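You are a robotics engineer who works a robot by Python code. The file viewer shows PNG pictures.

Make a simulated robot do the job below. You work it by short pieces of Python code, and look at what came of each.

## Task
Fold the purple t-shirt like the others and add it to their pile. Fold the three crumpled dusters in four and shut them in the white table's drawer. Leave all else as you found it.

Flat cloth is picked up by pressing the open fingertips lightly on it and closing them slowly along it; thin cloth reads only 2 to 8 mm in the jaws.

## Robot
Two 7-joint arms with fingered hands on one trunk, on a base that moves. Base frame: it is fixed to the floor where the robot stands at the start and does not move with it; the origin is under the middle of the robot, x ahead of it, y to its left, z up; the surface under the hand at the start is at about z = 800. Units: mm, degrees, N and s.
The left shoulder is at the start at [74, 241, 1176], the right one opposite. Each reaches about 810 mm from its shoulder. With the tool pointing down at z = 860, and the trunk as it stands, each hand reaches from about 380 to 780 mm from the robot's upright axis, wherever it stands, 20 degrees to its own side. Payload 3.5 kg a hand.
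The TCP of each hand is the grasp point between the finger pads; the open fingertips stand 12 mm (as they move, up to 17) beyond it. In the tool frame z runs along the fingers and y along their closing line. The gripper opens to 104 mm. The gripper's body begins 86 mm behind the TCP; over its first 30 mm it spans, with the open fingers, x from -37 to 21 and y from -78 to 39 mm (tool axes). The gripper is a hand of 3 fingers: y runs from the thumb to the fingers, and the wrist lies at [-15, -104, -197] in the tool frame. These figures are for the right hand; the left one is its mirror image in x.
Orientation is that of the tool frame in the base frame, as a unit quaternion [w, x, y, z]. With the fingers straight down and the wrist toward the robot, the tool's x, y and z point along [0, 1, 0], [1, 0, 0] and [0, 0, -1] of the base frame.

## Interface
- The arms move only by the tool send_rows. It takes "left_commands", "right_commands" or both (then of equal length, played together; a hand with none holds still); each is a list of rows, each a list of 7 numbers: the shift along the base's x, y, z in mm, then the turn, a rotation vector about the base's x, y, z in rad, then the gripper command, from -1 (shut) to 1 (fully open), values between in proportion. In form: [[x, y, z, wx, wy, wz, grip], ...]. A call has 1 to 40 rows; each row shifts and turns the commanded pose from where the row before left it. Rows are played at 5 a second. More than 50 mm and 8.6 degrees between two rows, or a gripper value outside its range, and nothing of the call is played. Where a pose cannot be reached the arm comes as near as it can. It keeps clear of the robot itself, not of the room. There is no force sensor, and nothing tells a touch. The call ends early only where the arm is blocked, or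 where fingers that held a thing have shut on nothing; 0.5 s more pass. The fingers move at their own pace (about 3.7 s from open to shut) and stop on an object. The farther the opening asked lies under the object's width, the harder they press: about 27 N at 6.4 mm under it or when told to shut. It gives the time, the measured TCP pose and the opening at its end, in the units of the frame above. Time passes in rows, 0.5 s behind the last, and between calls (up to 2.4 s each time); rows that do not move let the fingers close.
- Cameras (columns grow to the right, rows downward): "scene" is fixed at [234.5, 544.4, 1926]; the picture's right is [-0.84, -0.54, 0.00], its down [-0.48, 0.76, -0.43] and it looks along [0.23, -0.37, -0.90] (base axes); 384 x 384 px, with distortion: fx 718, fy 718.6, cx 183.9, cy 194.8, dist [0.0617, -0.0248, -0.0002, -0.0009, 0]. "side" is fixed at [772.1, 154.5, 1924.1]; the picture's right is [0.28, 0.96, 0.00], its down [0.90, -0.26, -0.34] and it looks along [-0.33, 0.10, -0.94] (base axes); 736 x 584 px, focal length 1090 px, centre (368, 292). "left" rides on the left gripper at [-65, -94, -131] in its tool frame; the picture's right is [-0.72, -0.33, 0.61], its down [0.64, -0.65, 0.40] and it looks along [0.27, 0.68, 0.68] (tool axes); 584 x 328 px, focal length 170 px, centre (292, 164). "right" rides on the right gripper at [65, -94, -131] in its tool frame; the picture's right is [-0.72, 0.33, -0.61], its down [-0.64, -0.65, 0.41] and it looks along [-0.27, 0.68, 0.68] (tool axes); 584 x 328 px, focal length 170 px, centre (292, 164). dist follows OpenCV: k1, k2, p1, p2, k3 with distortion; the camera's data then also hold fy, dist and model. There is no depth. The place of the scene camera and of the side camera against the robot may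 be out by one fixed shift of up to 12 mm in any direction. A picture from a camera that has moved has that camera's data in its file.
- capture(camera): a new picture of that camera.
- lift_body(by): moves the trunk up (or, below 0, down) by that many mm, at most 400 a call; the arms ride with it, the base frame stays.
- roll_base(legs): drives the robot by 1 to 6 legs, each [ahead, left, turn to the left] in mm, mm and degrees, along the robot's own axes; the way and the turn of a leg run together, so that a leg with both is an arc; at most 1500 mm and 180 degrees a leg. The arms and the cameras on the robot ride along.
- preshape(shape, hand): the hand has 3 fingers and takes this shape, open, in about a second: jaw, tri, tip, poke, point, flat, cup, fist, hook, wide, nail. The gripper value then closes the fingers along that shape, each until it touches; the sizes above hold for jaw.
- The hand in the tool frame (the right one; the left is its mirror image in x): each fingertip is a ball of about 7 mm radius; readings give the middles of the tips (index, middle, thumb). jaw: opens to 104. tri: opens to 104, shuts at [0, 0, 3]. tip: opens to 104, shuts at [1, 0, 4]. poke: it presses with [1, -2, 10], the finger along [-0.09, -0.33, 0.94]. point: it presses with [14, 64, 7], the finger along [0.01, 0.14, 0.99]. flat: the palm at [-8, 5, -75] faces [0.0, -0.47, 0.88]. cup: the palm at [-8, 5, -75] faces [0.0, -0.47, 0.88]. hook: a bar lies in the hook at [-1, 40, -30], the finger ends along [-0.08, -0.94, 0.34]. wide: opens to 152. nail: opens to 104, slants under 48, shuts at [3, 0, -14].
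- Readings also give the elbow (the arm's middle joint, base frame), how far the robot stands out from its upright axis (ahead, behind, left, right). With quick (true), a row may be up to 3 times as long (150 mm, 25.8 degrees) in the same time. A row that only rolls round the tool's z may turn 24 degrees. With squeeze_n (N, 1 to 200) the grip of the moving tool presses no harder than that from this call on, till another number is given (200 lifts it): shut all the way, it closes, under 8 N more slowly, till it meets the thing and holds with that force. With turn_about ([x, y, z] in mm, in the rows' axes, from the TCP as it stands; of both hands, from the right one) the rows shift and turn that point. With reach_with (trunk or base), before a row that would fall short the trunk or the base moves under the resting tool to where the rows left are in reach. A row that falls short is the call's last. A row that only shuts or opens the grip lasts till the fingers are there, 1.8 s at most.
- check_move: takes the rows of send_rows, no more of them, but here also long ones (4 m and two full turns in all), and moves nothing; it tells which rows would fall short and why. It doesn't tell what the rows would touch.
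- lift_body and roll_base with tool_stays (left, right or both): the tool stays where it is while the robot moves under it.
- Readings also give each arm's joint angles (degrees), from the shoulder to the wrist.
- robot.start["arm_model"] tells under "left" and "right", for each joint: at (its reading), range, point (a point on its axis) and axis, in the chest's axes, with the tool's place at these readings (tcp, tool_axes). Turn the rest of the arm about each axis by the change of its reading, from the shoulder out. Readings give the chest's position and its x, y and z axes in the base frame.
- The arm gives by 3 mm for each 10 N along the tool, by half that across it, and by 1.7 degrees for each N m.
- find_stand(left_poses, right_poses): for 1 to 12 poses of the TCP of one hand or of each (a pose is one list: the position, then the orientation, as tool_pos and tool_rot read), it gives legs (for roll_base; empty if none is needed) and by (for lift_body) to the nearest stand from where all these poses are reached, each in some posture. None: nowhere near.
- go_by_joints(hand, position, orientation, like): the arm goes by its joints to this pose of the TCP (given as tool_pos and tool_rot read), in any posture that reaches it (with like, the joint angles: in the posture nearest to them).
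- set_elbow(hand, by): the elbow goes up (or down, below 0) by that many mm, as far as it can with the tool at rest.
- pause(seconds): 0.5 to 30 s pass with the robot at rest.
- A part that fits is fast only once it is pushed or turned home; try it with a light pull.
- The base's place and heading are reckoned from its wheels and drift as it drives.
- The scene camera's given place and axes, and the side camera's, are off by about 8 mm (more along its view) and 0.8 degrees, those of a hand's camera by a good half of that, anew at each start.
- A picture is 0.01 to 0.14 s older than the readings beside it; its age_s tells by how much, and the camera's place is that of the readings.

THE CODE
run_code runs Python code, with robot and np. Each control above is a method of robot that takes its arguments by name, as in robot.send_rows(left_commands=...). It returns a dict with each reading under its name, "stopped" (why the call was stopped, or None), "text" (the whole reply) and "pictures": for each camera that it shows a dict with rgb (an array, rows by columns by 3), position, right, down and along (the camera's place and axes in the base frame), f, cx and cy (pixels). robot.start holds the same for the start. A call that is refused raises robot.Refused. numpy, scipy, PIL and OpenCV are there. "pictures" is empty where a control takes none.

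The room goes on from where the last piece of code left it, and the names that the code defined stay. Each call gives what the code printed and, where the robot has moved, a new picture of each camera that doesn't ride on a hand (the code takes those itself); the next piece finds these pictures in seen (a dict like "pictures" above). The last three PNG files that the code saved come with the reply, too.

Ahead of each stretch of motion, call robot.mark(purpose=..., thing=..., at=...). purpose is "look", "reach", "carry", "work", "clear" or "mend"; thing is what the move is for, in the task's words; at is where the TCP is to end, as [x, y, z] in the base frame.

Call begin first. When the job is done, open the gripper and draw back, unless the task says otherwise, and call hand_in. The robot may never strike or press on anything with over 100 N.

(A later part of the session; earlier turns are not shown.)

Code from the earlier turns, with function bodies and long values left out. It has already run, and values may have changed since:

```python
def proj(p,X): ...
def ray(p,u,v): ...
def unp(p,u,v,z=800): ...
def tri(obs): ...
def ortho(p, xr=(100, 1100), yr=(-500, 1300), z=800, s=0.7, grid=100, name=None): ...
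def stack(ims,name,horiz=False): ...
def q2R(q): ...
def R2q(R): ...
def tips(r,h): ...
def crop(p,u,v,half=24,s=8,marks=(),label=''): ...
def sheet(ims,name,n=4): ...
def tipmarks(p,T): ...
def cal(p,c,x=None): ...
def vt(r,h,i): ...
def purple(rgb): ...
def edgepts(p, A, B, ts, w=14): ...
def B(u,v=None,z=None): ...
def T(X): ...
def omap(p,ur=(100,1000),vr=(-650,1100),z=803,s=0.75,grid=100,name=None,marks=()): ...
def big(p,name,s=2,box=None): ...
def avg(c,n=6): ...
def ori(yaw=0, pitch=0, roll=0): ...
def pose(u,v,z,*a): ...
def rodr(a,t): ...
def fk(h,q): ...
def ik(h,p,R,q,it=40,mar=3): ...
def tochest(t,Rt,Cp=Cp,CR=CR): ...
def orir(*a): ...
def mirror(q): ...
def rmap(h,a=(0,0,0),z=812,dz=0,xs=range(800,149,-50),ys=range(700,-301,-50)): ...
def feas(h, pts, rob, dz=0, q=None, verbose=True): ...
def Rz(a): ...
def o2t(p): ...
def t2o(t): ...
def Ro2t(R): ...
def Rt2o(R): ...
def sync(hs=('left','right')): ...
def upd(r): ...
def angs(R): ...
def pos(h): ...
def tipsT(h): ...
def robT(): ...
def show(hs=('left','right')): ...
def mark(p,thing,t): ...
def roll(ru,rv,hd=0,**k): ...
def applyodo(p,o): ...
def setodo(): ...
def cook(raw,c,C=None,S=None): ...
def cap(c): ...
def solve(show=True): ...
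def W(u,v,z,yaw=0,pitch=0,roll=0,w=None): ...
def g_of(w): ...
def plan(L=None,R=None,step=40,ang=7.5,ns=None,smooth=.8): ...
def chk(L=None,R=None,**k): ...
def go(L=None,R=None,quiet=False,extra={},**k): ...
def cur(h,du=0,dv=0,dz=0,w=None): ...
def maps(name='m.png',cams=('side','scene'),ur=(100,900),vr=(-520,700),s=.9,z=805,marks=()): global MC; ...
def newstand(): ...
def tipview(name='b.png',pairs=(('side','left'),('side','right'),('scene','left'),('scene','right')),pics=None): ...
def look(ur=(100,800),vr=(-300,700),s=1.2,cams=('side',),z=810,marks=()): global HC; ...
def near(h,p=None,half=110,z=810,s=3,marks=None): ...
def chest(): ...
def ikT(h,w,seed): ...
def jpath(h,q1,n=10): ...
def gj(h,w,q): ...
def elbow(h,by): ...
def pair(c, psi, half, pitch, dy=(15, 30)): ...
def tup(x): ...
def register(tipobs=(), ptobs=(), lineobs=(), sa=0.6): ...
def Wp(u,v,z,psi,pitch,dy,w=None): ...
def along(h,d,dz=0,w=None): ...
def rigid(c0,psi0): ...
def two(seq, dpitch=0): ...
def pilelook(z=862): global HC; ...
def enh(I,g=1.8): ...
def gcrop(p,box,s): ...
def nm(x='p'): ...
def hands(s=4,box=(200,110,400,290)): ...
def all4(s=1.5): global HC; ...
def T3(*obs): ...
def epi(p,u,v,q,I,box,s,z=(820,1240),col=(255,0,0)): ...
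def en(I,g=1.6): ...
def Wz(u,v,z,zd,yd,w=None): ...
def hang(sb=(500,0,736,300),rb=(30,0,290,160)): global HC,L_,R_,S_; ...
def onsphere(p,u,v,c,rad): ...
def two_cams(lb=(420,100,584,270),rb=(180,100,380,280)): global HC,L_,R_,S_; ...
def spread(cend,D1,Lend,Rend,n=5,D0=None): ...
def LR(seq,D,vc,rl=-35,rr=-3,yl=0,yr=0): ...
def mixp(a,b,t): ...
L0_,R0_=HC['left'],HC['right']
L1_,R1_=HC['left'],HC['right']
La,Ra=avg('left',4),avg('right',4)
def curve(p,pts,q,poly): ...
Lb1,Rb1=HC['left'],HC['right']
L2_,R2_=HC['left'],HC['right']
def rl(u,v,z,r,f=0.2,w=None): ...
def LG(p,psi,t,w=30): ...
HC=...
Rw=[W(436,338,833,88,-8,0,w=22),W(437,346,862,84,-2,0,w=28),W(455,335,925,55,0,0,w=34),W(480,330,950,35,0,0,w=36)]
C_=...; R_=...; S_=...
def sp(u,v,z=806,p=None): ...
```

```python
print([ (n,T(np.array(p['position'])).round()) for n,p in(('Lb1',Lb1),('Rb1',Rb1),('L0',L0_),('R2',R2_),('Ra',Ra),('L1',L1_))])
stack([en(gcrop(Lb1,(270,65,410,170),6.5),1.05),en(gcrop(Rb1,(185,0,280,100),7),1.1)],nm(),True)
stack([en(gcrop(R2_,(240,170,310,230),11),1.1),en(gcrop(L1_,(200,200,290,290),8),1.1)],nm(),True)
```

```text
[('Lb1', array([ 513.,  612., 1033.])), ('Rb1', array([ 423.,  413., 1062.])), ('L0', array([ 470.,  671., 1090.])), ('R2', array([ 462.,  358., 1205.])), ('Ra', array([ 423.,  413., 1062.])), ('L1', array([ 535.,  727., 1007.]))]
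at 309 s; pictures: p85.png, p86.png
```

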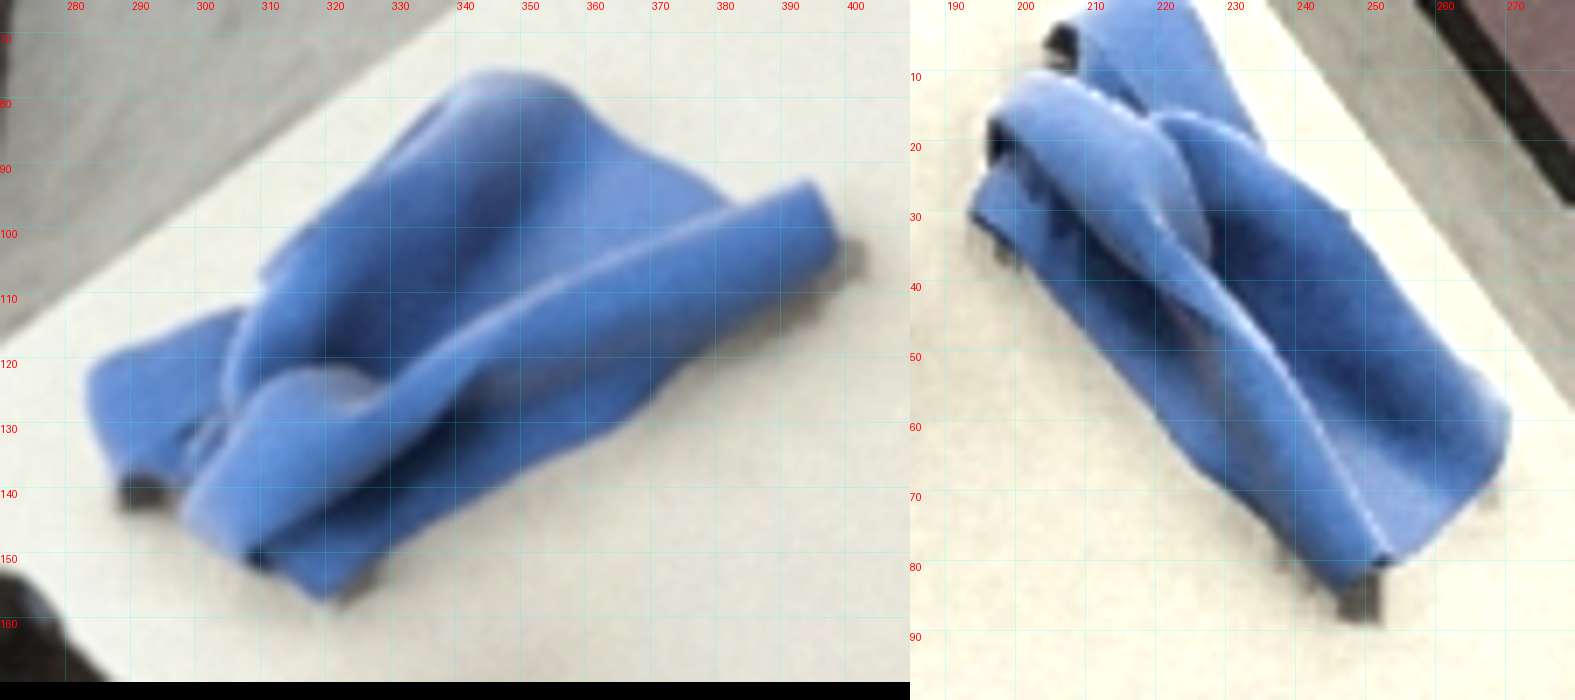

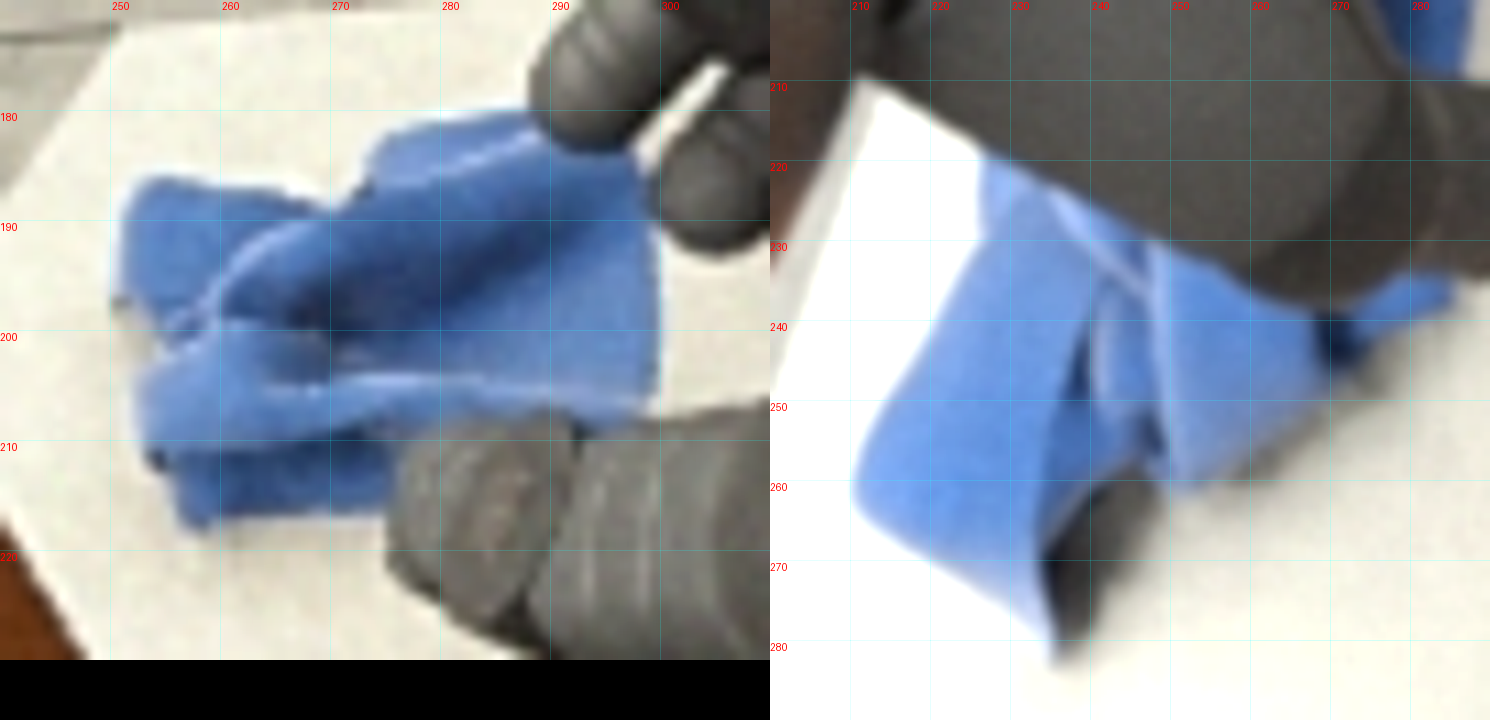

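```python
print('near corner');T3((Lb1,319.5,157.5),(Rb1,193.3,30.5),(L1_,285.5,236.5),(R2_,257.5,218))
print('left flap tip');T3((Lb1,288.3,141),(Rb1,204.3,7.5),(L1_,235.5,283))
print('left flap far');T3((Lb1,283,122),(L1_,210.5,261),(R2_,253,186))
print('roll end near');T3((Lb1,399,103),(Rb1,246,84.5),(L0_,364.5,106))
print('roll end top');T3((Lb1,394.5,93),(Rb1,252.5,79),(L0_,360.5,100))
print('near edge');curve(Lb1,[(330,149.5),(345,140),(365,130.5),(378,119),(390,111)],Rb1,[(193.3,30.5),(202,39),(212,52),(226,67),(237,76),(246,84.5)])
print('ridge');curve(Lb1,[(330,126),(345,114.5),(360,107),(380,98)],Rb1,[(218,28),(226,40),(236,51),(245,68),(252.5,79)])
omap(Lb1,ur=(680,920),vr=(540,830),z=812,s=3.5,grid=20,name=nm())
```

```text
near corner
[(319.5, 157.5), (193.3, 30.5), (285.5, 236.5), (257.5, 218)] [711. 728. 804.] [0.4 1.7 0.2 2.1] dist to left TCP 220.0
left flap tip
[(288.3, 141), (204.3, 7.5), (235.5, 283)] [803. 811. 800.] [4.5 2.2 2.4] dist to left TCP 319.0
left flap far
[(283, 122), (210.5, 261), (253, 186)] [821. 786. 843.] [1.2 0.1 1.2] dist to left TCP 298.0
roll end near
[(399, 103), (246, 84.5), (364.5, 106)] [733. 582. 813.] [1.4 2.6 1.9] dist to left TCP 211.0
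roll end top
[(394.5, 93), (252.5, 79), (360.5, 100)] [741. 582. 828.] [0.7 0.4 0.4] dist to left TCP 207.0
near edge
(330, 149.5) [724.  707.3 798.2] 0.0 204.8 42.6
(345, 140) [739.5 679.  786.5] 0.1 217.3 57.7
(365, 130.5) [722.6 638.7 804.2] 0.1 225.5 66.5
(378, 119) [733.9 614.7 803.2] 0.0 236.2 75.4
(390, 111) [733.1 595.4 807.8] 0.1 242.3 81.0
ridge
(330, 126) [726.3 679.7 847.2] 0.0 221.0 32.6
(345, 114.5) [755.4 656.1 828.1] 0.1 235.7 50.6
(360, 107) [824.5 635.4 767. ] 0.0 250.4 76.0
(380, 98) [773.6 598.4 804.8] 0.9 252.5 79.0
at 309 s; pictures: p87.png
```

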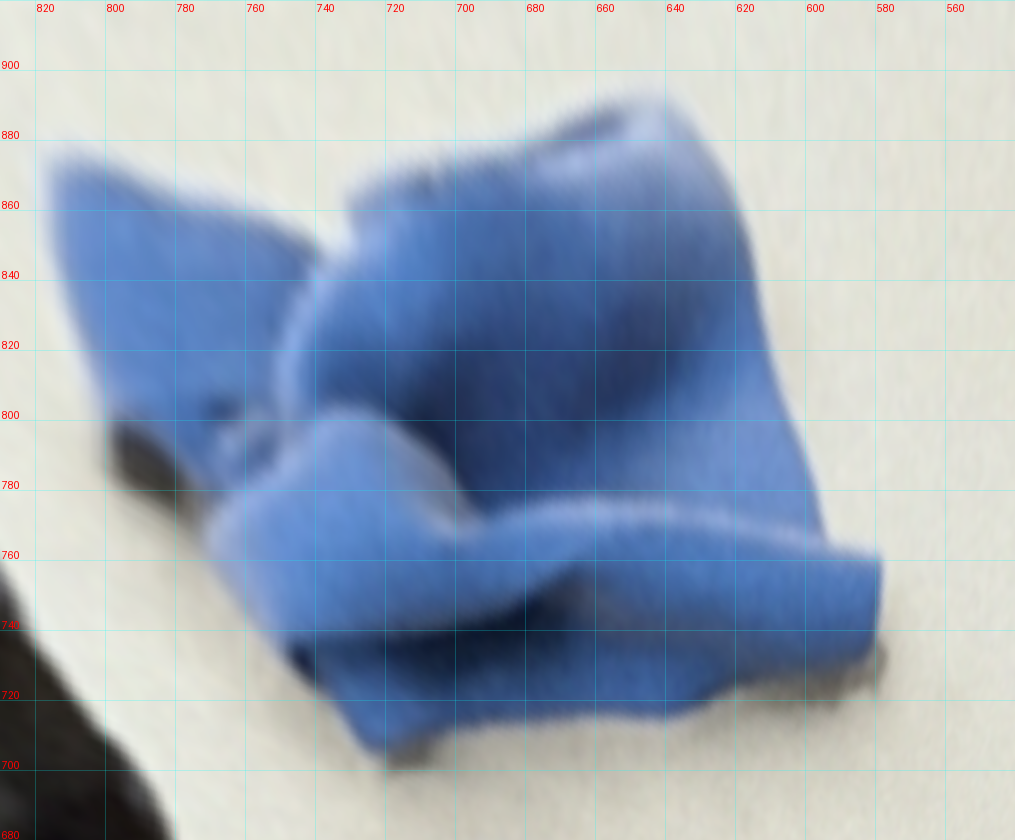

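```python
mark('reach','blue duster',(735,595,820))
roll(-12,320,0,tool_stays='left');newstand()
Lw=[W(690,612,905,-5,18,0,w=36)];Rw=[rl(570,350,1000,40,0.1,w=30)]
if chk(L=Lw,R=Rw):
    go(L=Lw,R=Rw,step=30)
    all4();tipview(nm(),pics=HC)
```

```text
t 312.6 stopped None rob [-1.240e+01  3.233e+02  3.000e-01] chest z 1178.8
  left [597.7 636.2 965.4] [-0.1 -0.1  0.1] w 38.7 err [0. 0. 0.] tipz [961.1 961.3 962.3] q [ 75  51 -59  92  55 -73  36]
  right [550.9 454.3 950.5] [35.7 -0.1 -0.1] w 35.5 err [0. 0. 0.] tipz [945.8 946.5 947.5] q [ 93  -2 -88  69  60 -61  42]
8 rows: every row is in reach
t 315.2 stopped None rob [-1.240e+01  3.233e+02  3.000e-01] chest z 1179.2
  left [690.1 612.5 904.9] [-4.9 18.1 -0.1] w 35.8 err [ 0.1  0.5 -0.1] tipz [908.7 908.8 893.5] q [ 67  42 -59  76  38 -43  35]
  right [ 570.3  349.  1000.1] [ 0.3  5.7 40. ] w 31.7 err [ 0.4 -1.   0.1] tipz [1001.8  991.4  996.7] q [ 78  28 -72 102  39 -56  94]
at 315 s; pictures: scene, side, a88.png, p89.png
```

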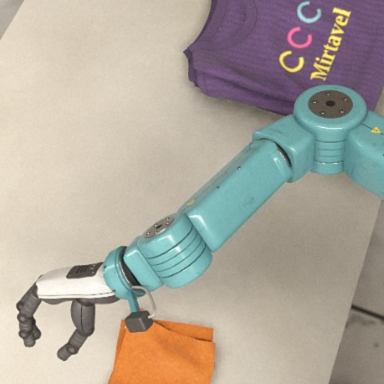

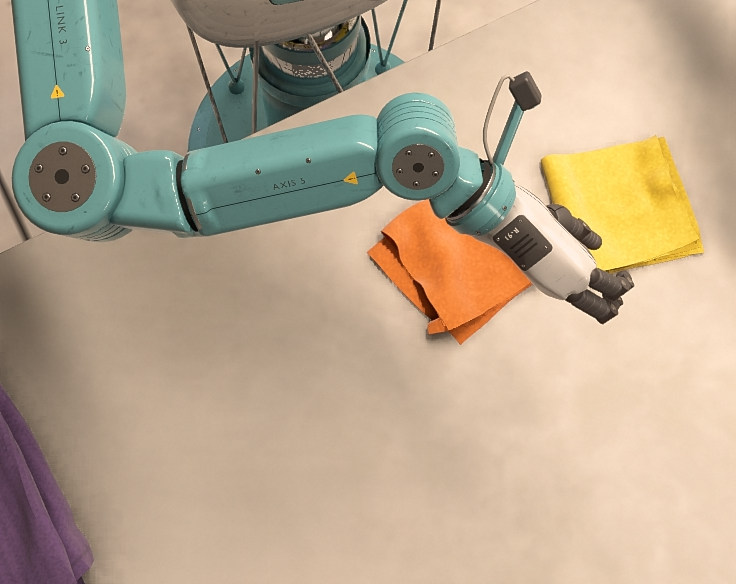

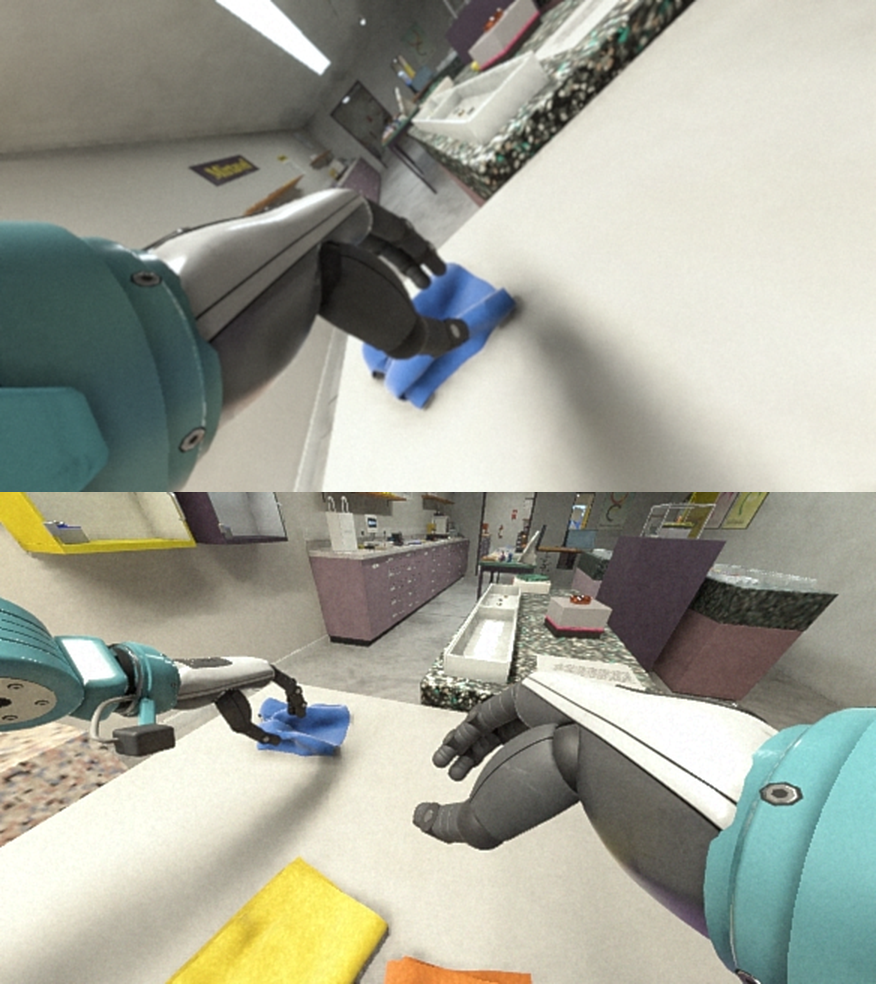

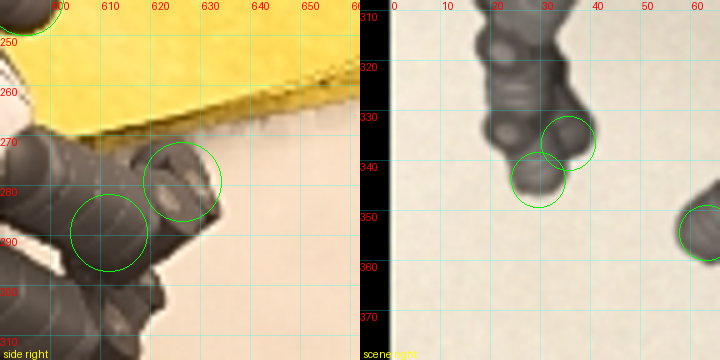

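```python
La,Ra=avg('left',5),avg('right',5)
stack([en(gcrop(La,(235,165,360,280),7),1.15),en(gcrop(Ra,(165,130,245,185),10),1.15)],nm(),True)
```

```text
at 315 s; pictures: p90.png
```

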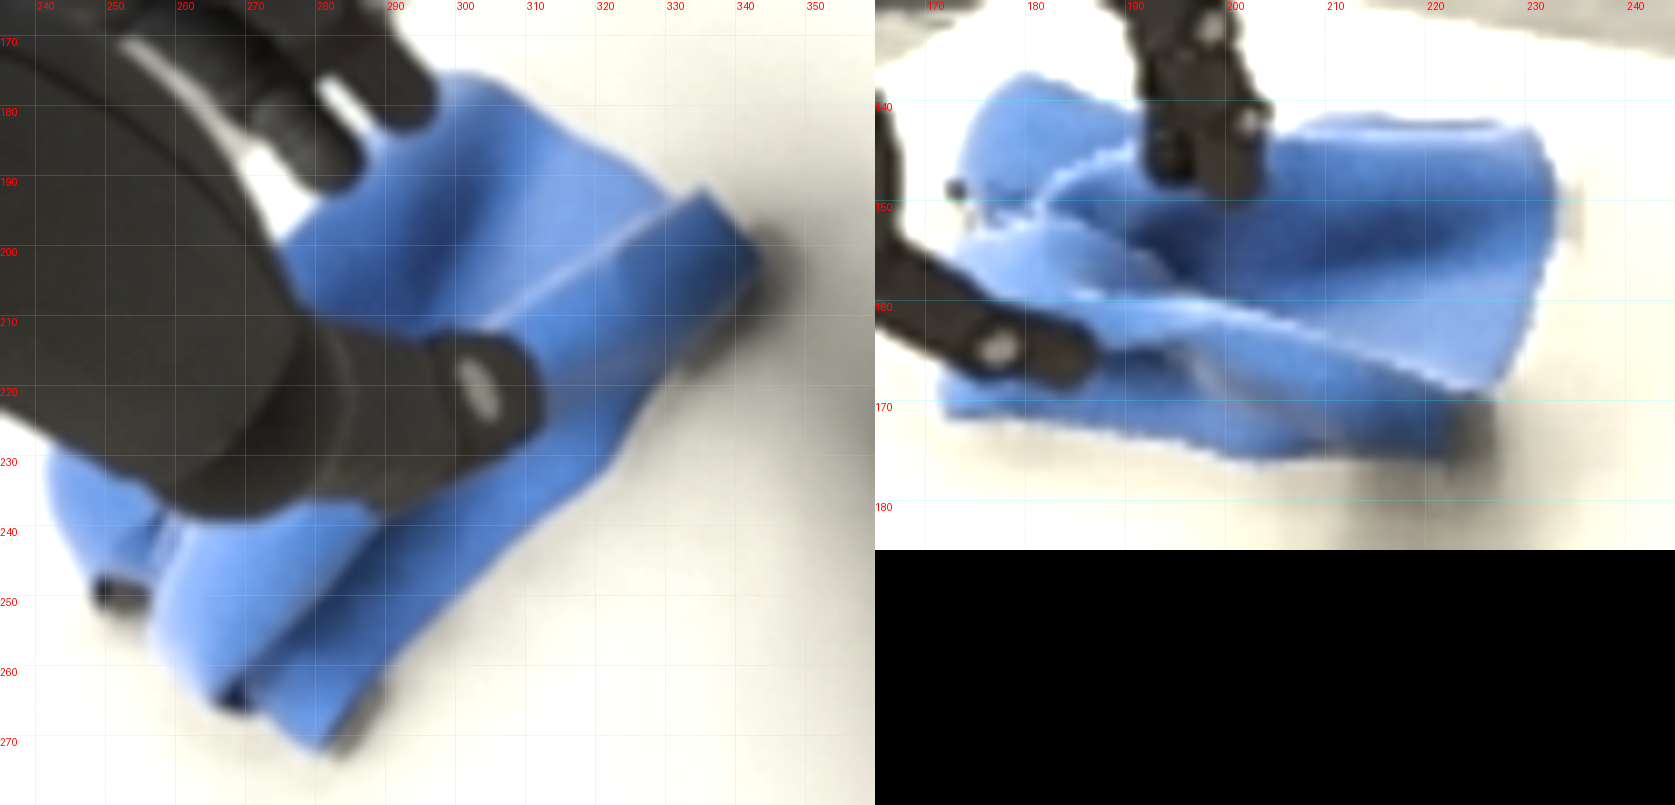

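```python
a=T3((La,344.3,202.5),(Ra,222,175.7));b=T3((La,335.5,192),(Ra,223,169.3))
print(T(unp(La,344.3,202.5,812)),T(unp(La,335.5,192,828)))
cx=(T(unp(La,335.5,192,828)))
G=np.array([cx[0]-1,cx[1]+15,821]);print(G)
Lw=[W(G[0]-14,G[1]+2,860,6,21,0,w=34),W(G[0]-3,G[1],832,8,21,0,w=34),W(G[0]-1,G[1],822,8,21,0,w=34)]
if chk(L=Lw) and abs(G[0]-740)<12:
    go(L=Lw,step=[22,14,8]);print(tipsT('left').round(1))
    stack([en(gcrop(cap('left'),(235,140,375,280),6),1.15),en(gcrop(cap('right'),(165,120,255,190),9),1.15)],nm(),True)
```

```text
[(344.3, 202.5), (222, 175.7)] [734. 589. 808.] [1.1 1.1] dist to left TCP 109.0
[(335.5, 192), (223, 169.3)] [744. 587. 825.] [0.1 0.1] dist to left TCP 99.0
[728.93149241 587.77062125 812.        ] [740.2209897  586.81712605 828.        ]
[739.2209897  601.81712605 821.        ]
4 rows: every row is in reach
t 317.3 stopped None rob [-1.240e+01  3.233e+02  3.000e-01] chest z 1179.2
  left [738.  601.9 821.9] [ 7.8 20.8 -0.1] w 34.2 err [-0.2  0.  -0.1] tipz [827.  826.9 810.7] q [ 64  23 -56  49  12 -35  51]
[[763.  598.7 827. ]
 [760.7 616.  826.9]
 [715.9 599.2 810.7]]
at 317 s; pictures: scene, side, p91.png
```

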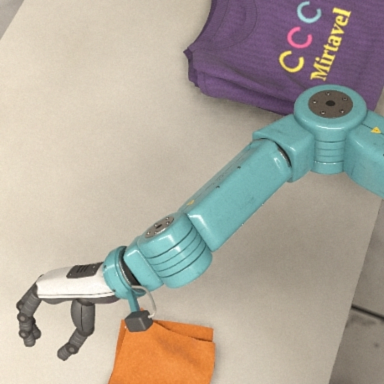

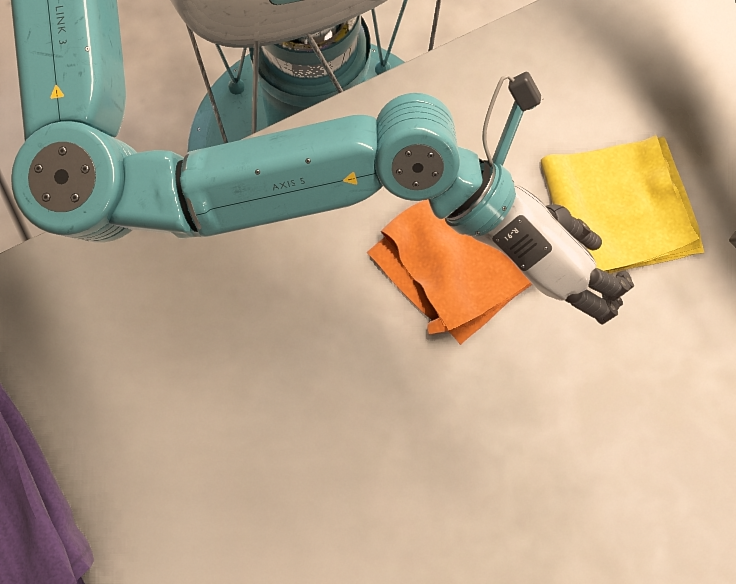

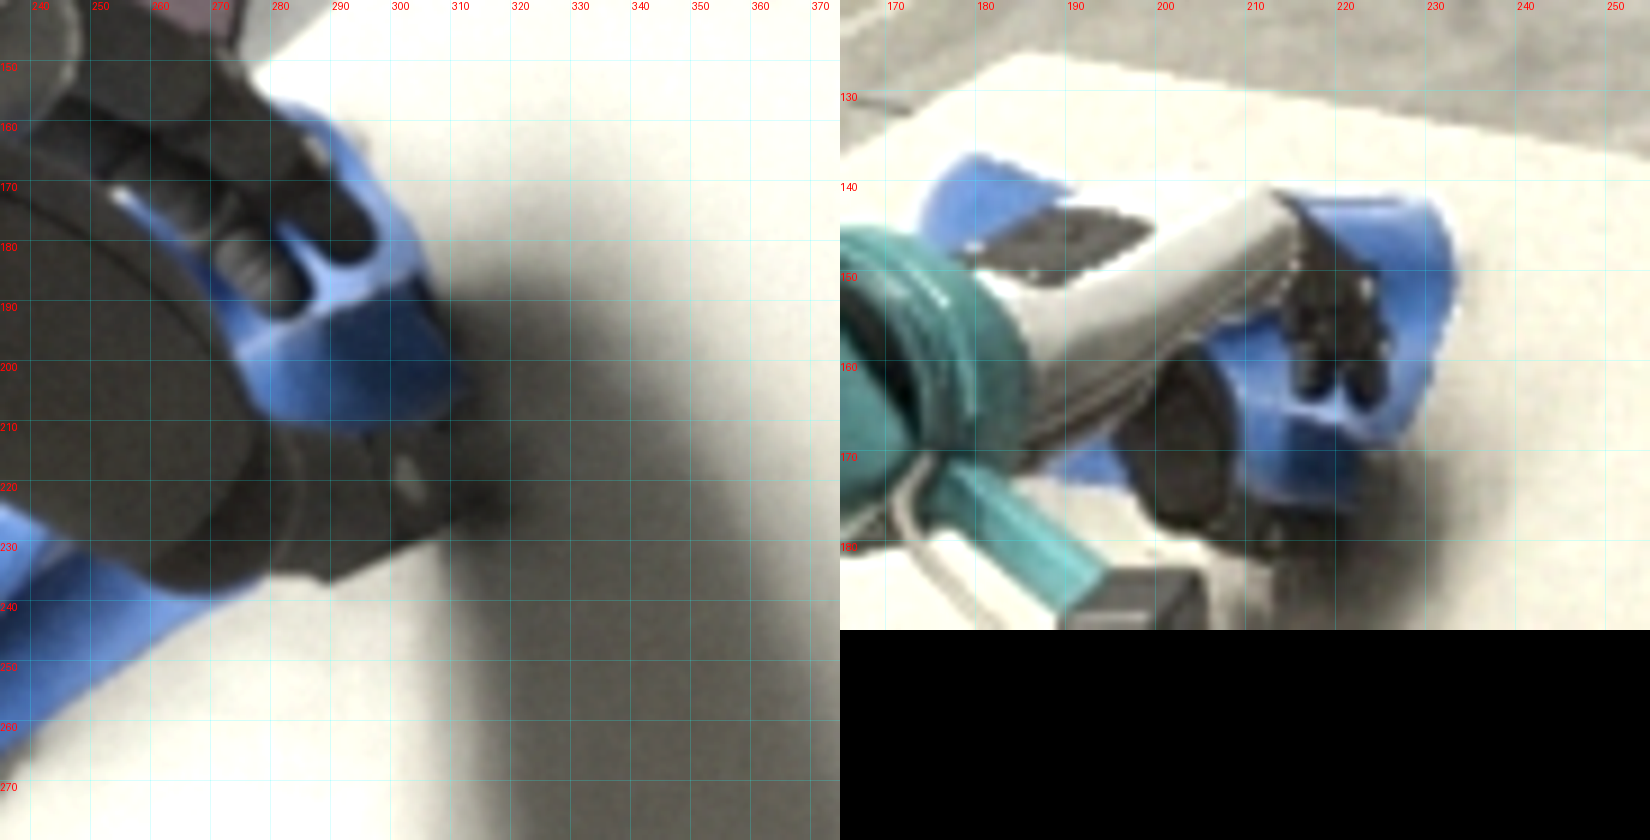

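```python
go(L=[W(741,602,817,8,20,0,w=16),W(742,602,814,8,19,0,w=0),W(742,602,814,8,19,0,w=0)],ns=[4,4,2],smooth=0);print(tipsT('left').round(1))
mark('carry','blue duster',(725,612,890))
go(L=[W(738,606,850,8,19,0),W(725,612,890,6,20,0)],step=18)
stack([en(gcrop(cap('left'),(215,130,385,300),5),1.15),en(gcrop(cap('right'),(155,110,255,190),8),1.15)],nm(),True)
```

```text
t 320.3 stopped None rob [-1.240e+01  3.233e+02  3.000e-01] chest z 1179.2
  left [742.3 602.9 813.9] [ 8.2 19.3  0.2] w 5.4 err [ 0.2  0.9 -0.1] tipz [814.9 814.3 813.2] q [ 65  20 -56  43  15 -33  49]
[[754.3 596.3 814.9]
 [747.1 614.9 814.3]
 [740.3 601.9 813.2]]
t 322.1 stopped None rob [-1.240e+01  3.233e+02  3.000e-01] chest z 1178.7
  left [724.6 612.7 889.5] [ 6.  19.8  0.3] w 5.4 err [-0.4  0.7 -0.5] tipz [890.8 888.5 889.4] q [ 67  32 -57  66  22 -45  46]
at 322 s; pictures: scene, side, p92.png
```

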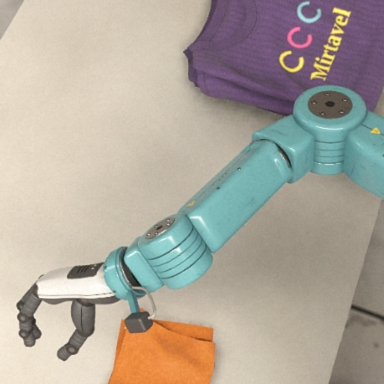

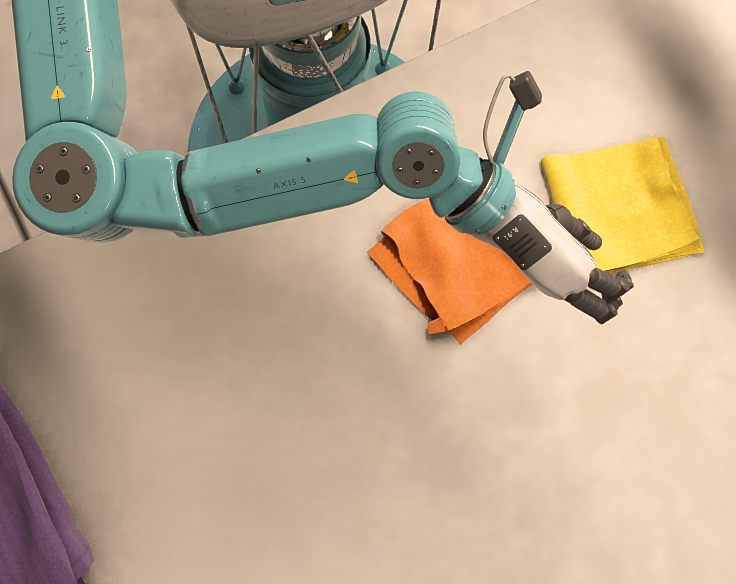

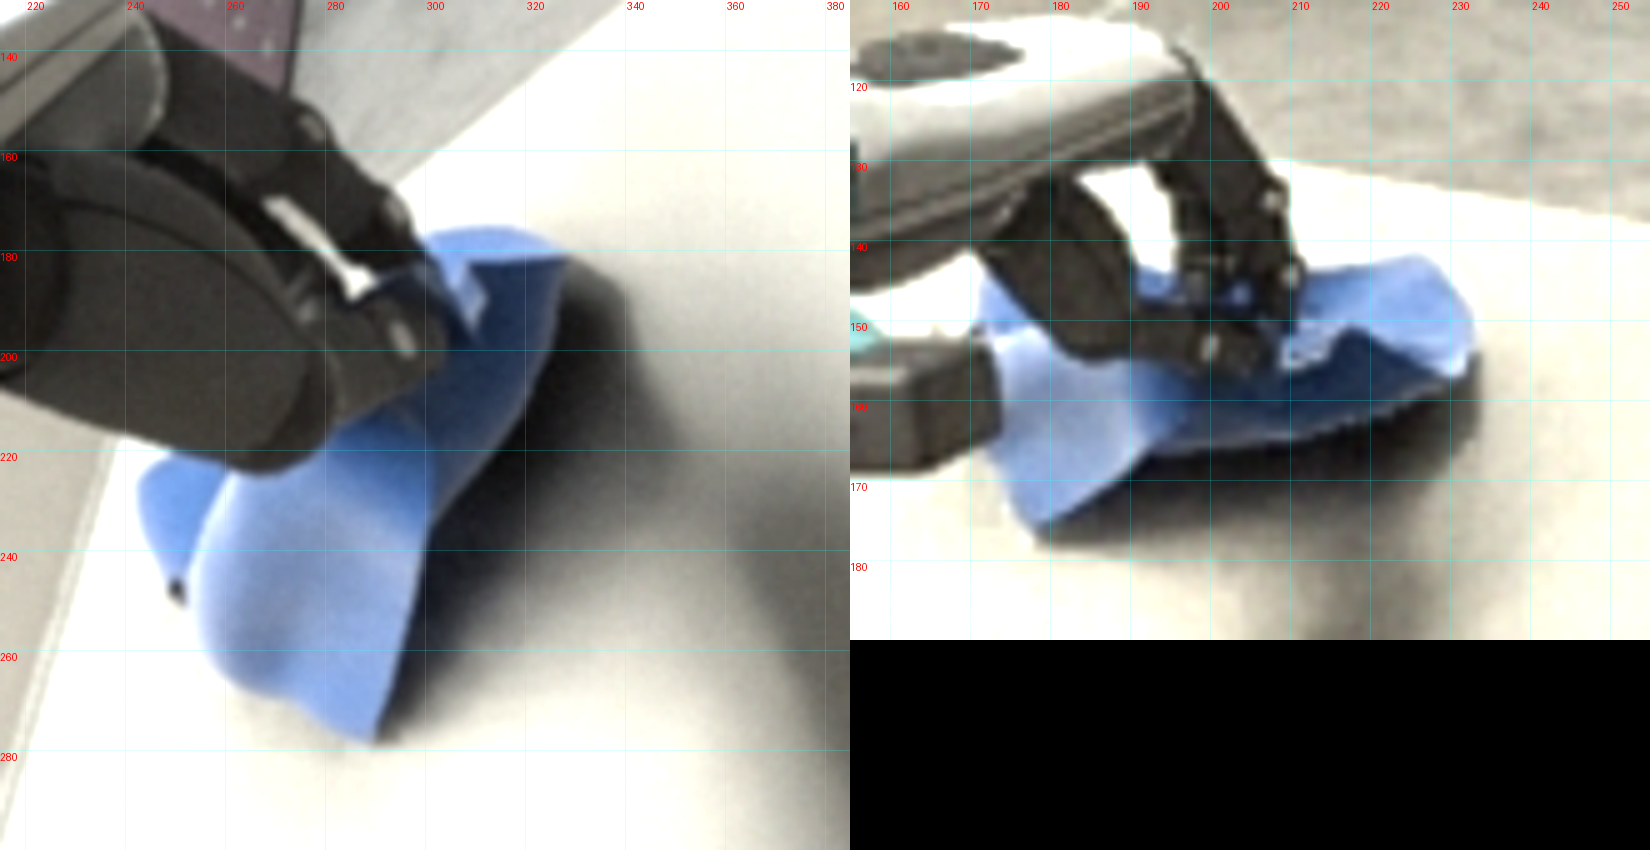

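```python
mark('carry','blue duster',(610,430,1238))
Lw=[W(715,625,1020,4,24,0),W(680,560,1160,2,30,4),W(612,432,1238,0,32,10)]
Rw=[rl(570,320,998,46,0.08,w=30),rl(575,265,990,55,0.04,w=30),rl(580,210,980,65,0.0,w=30)]
if chk(L=Lw,R=Rw,step=35):
    go(L=Lw,R=Rw,step=35);all4()
```

```text
14 rows: every row is in reach
t 325.7 stopped None rob [-1.240e+01  3.233e+02  3.000e-01] chest z 1178.2
  left [ 611.   432.6 1237.6] [-0.  32.  10.2] w 4.8 err [-1.   0.5 -0.4] tipz [1239.5 1240.  1236.8] q [100  21 -57  99  28 -96  46]
  right [580.2 209.8 980. ] [-0.4 -0.3 65.1] w 31.7 err [ 0.2 -0.2  0. ] tipz [983.2 968.5 979.2] q [ 69  52 -72  95 102 -18  43]
at 326 s; pictures: scene, side, a93.png
```

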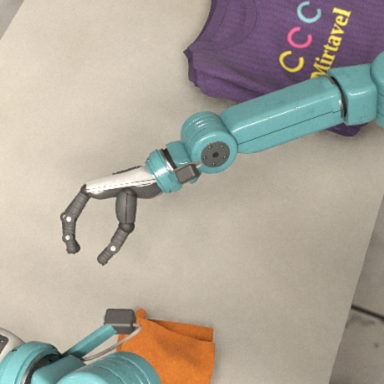

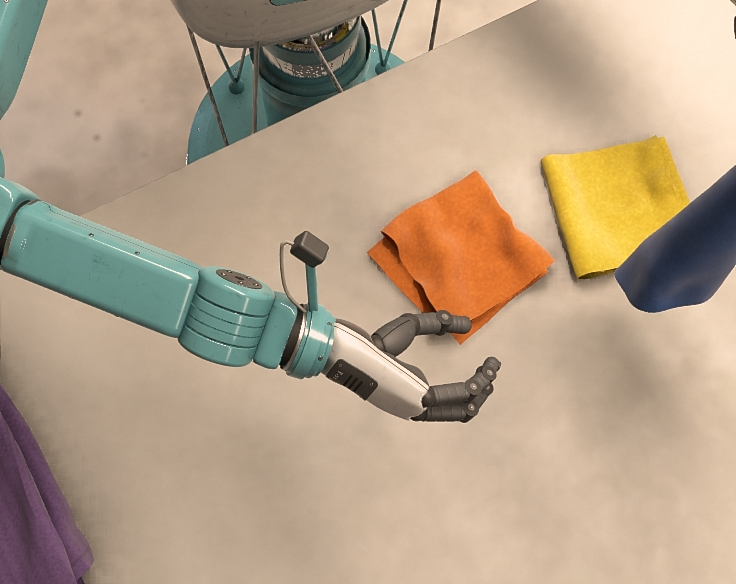

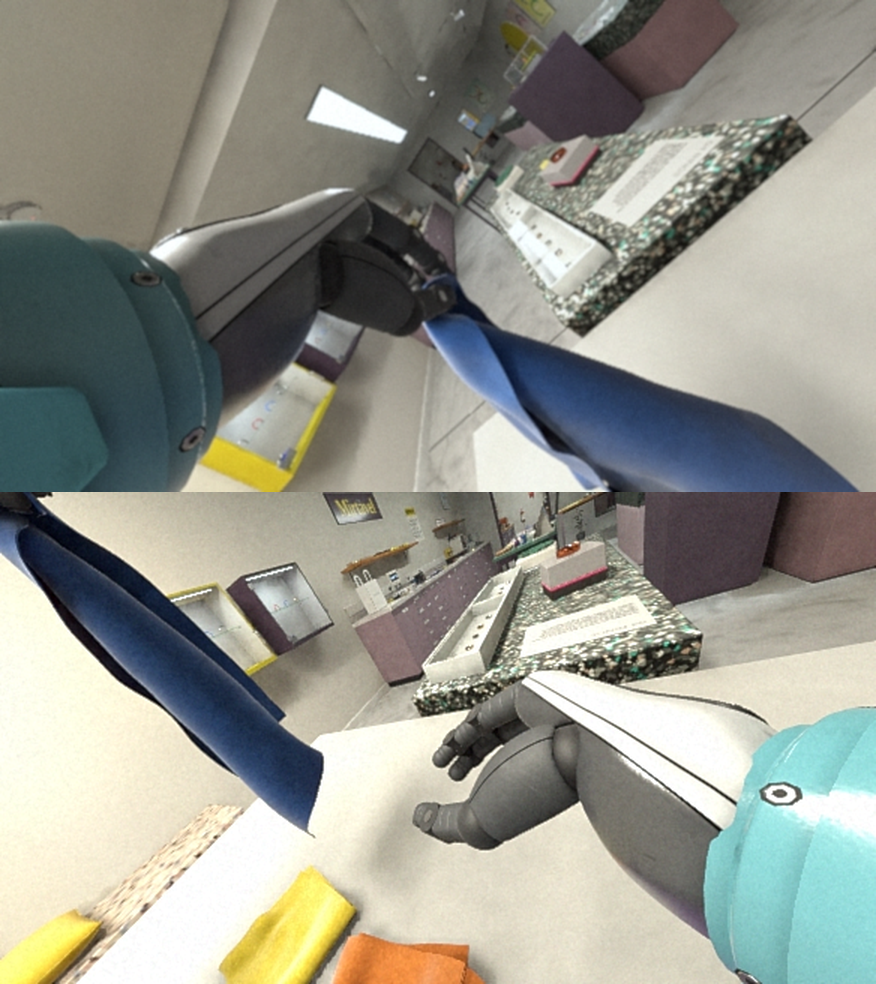

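```python
pts=[T(unp(HC['right'],208,229,z)).round() for z in(830,850,870,890)];print(pts)
mark('carry','blue duster',(542,127,1238))
roll(-82,15,0);newstand()
upd(robot.pause(seconds=1.5))
HC={c:cap(c) for c in('left','right','side','scene')};S_,L_,R_,C_=HC['side'],HC['left'],HC['right'],HC['scene']
stack([big(L_,None,1.5),big(R_,None,1.5)],nm('a'));tipview(nm(),pics=HC)
```

```text
[array([599., 533., 830.]), array([590., 502., 850.]), array([581., 471., 870.]), array([573., 440., 890.])]
t 328.8 stopped None rob [-78.7  13.    0.4] chest z 1178.1
  left [ 543.2  121.2 1237.8] [ 0.  32.  10.2] w 4.8 err [0. 0. 0.] tipz [1239.7 1240.2 1237. ] q [100  21 -57  99  28 -96  46]
  right [ 512.8 -101.2  979.9] [-0.1 -0.1 65.1] w 31.7 err [0. 0. 0.] tipz [983.1 968.5 980. ] q [ 69  52 -72  95 101 -18  43]
at 331 s; pictures: scene, side, a94.png, p95.png
```

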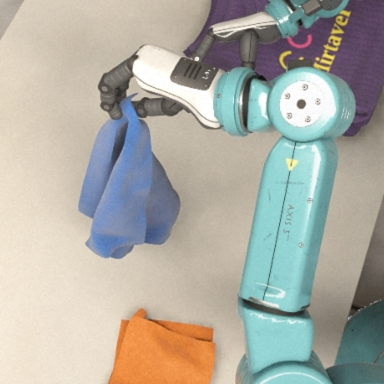

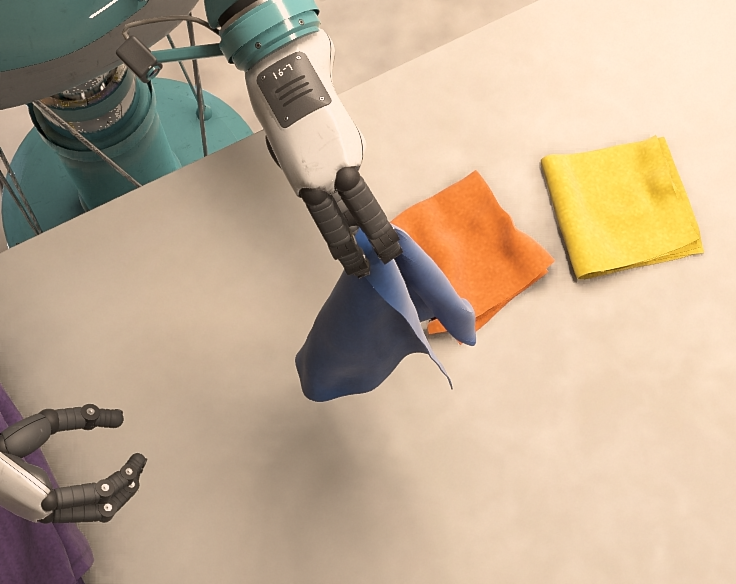

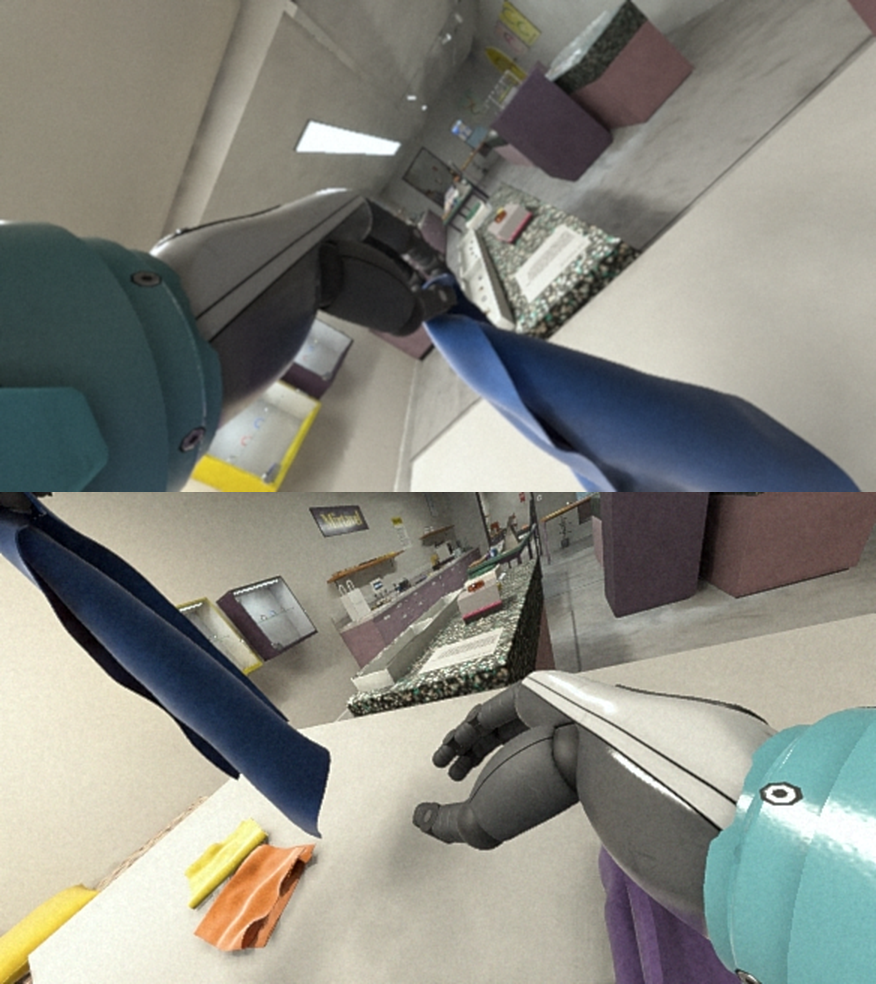

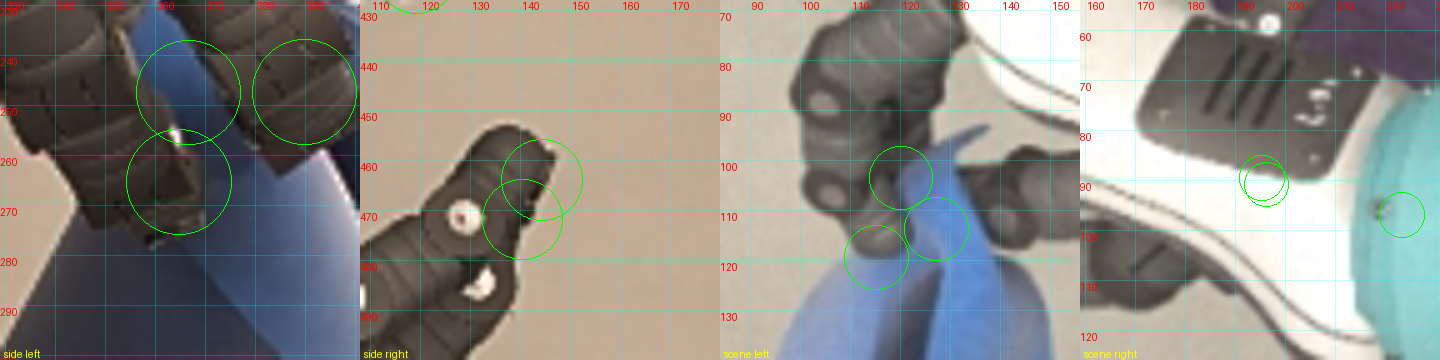

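```python
print([proj(S_,B(t)).round(1).tolist() for t in tipsT('right')],[proj(C_,B(t)).round(1).tolist() for t in tipsT('left')])
register(tipobs=[(S_,'right',0,138,460.5),(S_,'right',2,115.5,417.5),(C_,'left',1,115.5,113)])
HC={c:cap(c) for c in('left','right','side','scene')};S_,L_,R_,C_=HC['side'],HC['left'],HC['right'],HC['scene']
stack([en(gcrop(S_,(280,210,490,415),4.2),1.7),en(gcrop(C_,(65,80,195,270),4.6),1.15)],nm(),True)
stack([en(gcrop(R_,(0,0,240,245),3.4),2.0),en(gcrop(L_,(260,160,584,328),3),1.6)],nm(),True)
tipview(nm(),pics=HC)
```

```text
[[147.6, 462.8], [143.7, 470.7], [122.5, 421.6]] [[118.8, 104.8], [114.1, 120.5], [126.0, 114.9]]
odo [-7.96  8.75 -0.84] -> [-10.63  14.19  -1.79] res [-0.3  0.7 -1.6  0.3  0.4 -0.6  1.1  0.9  1.9] rob [-81.4  19.2  -0.6]
at 334 s; pictures: p96.png, p97.png, p98.png
```

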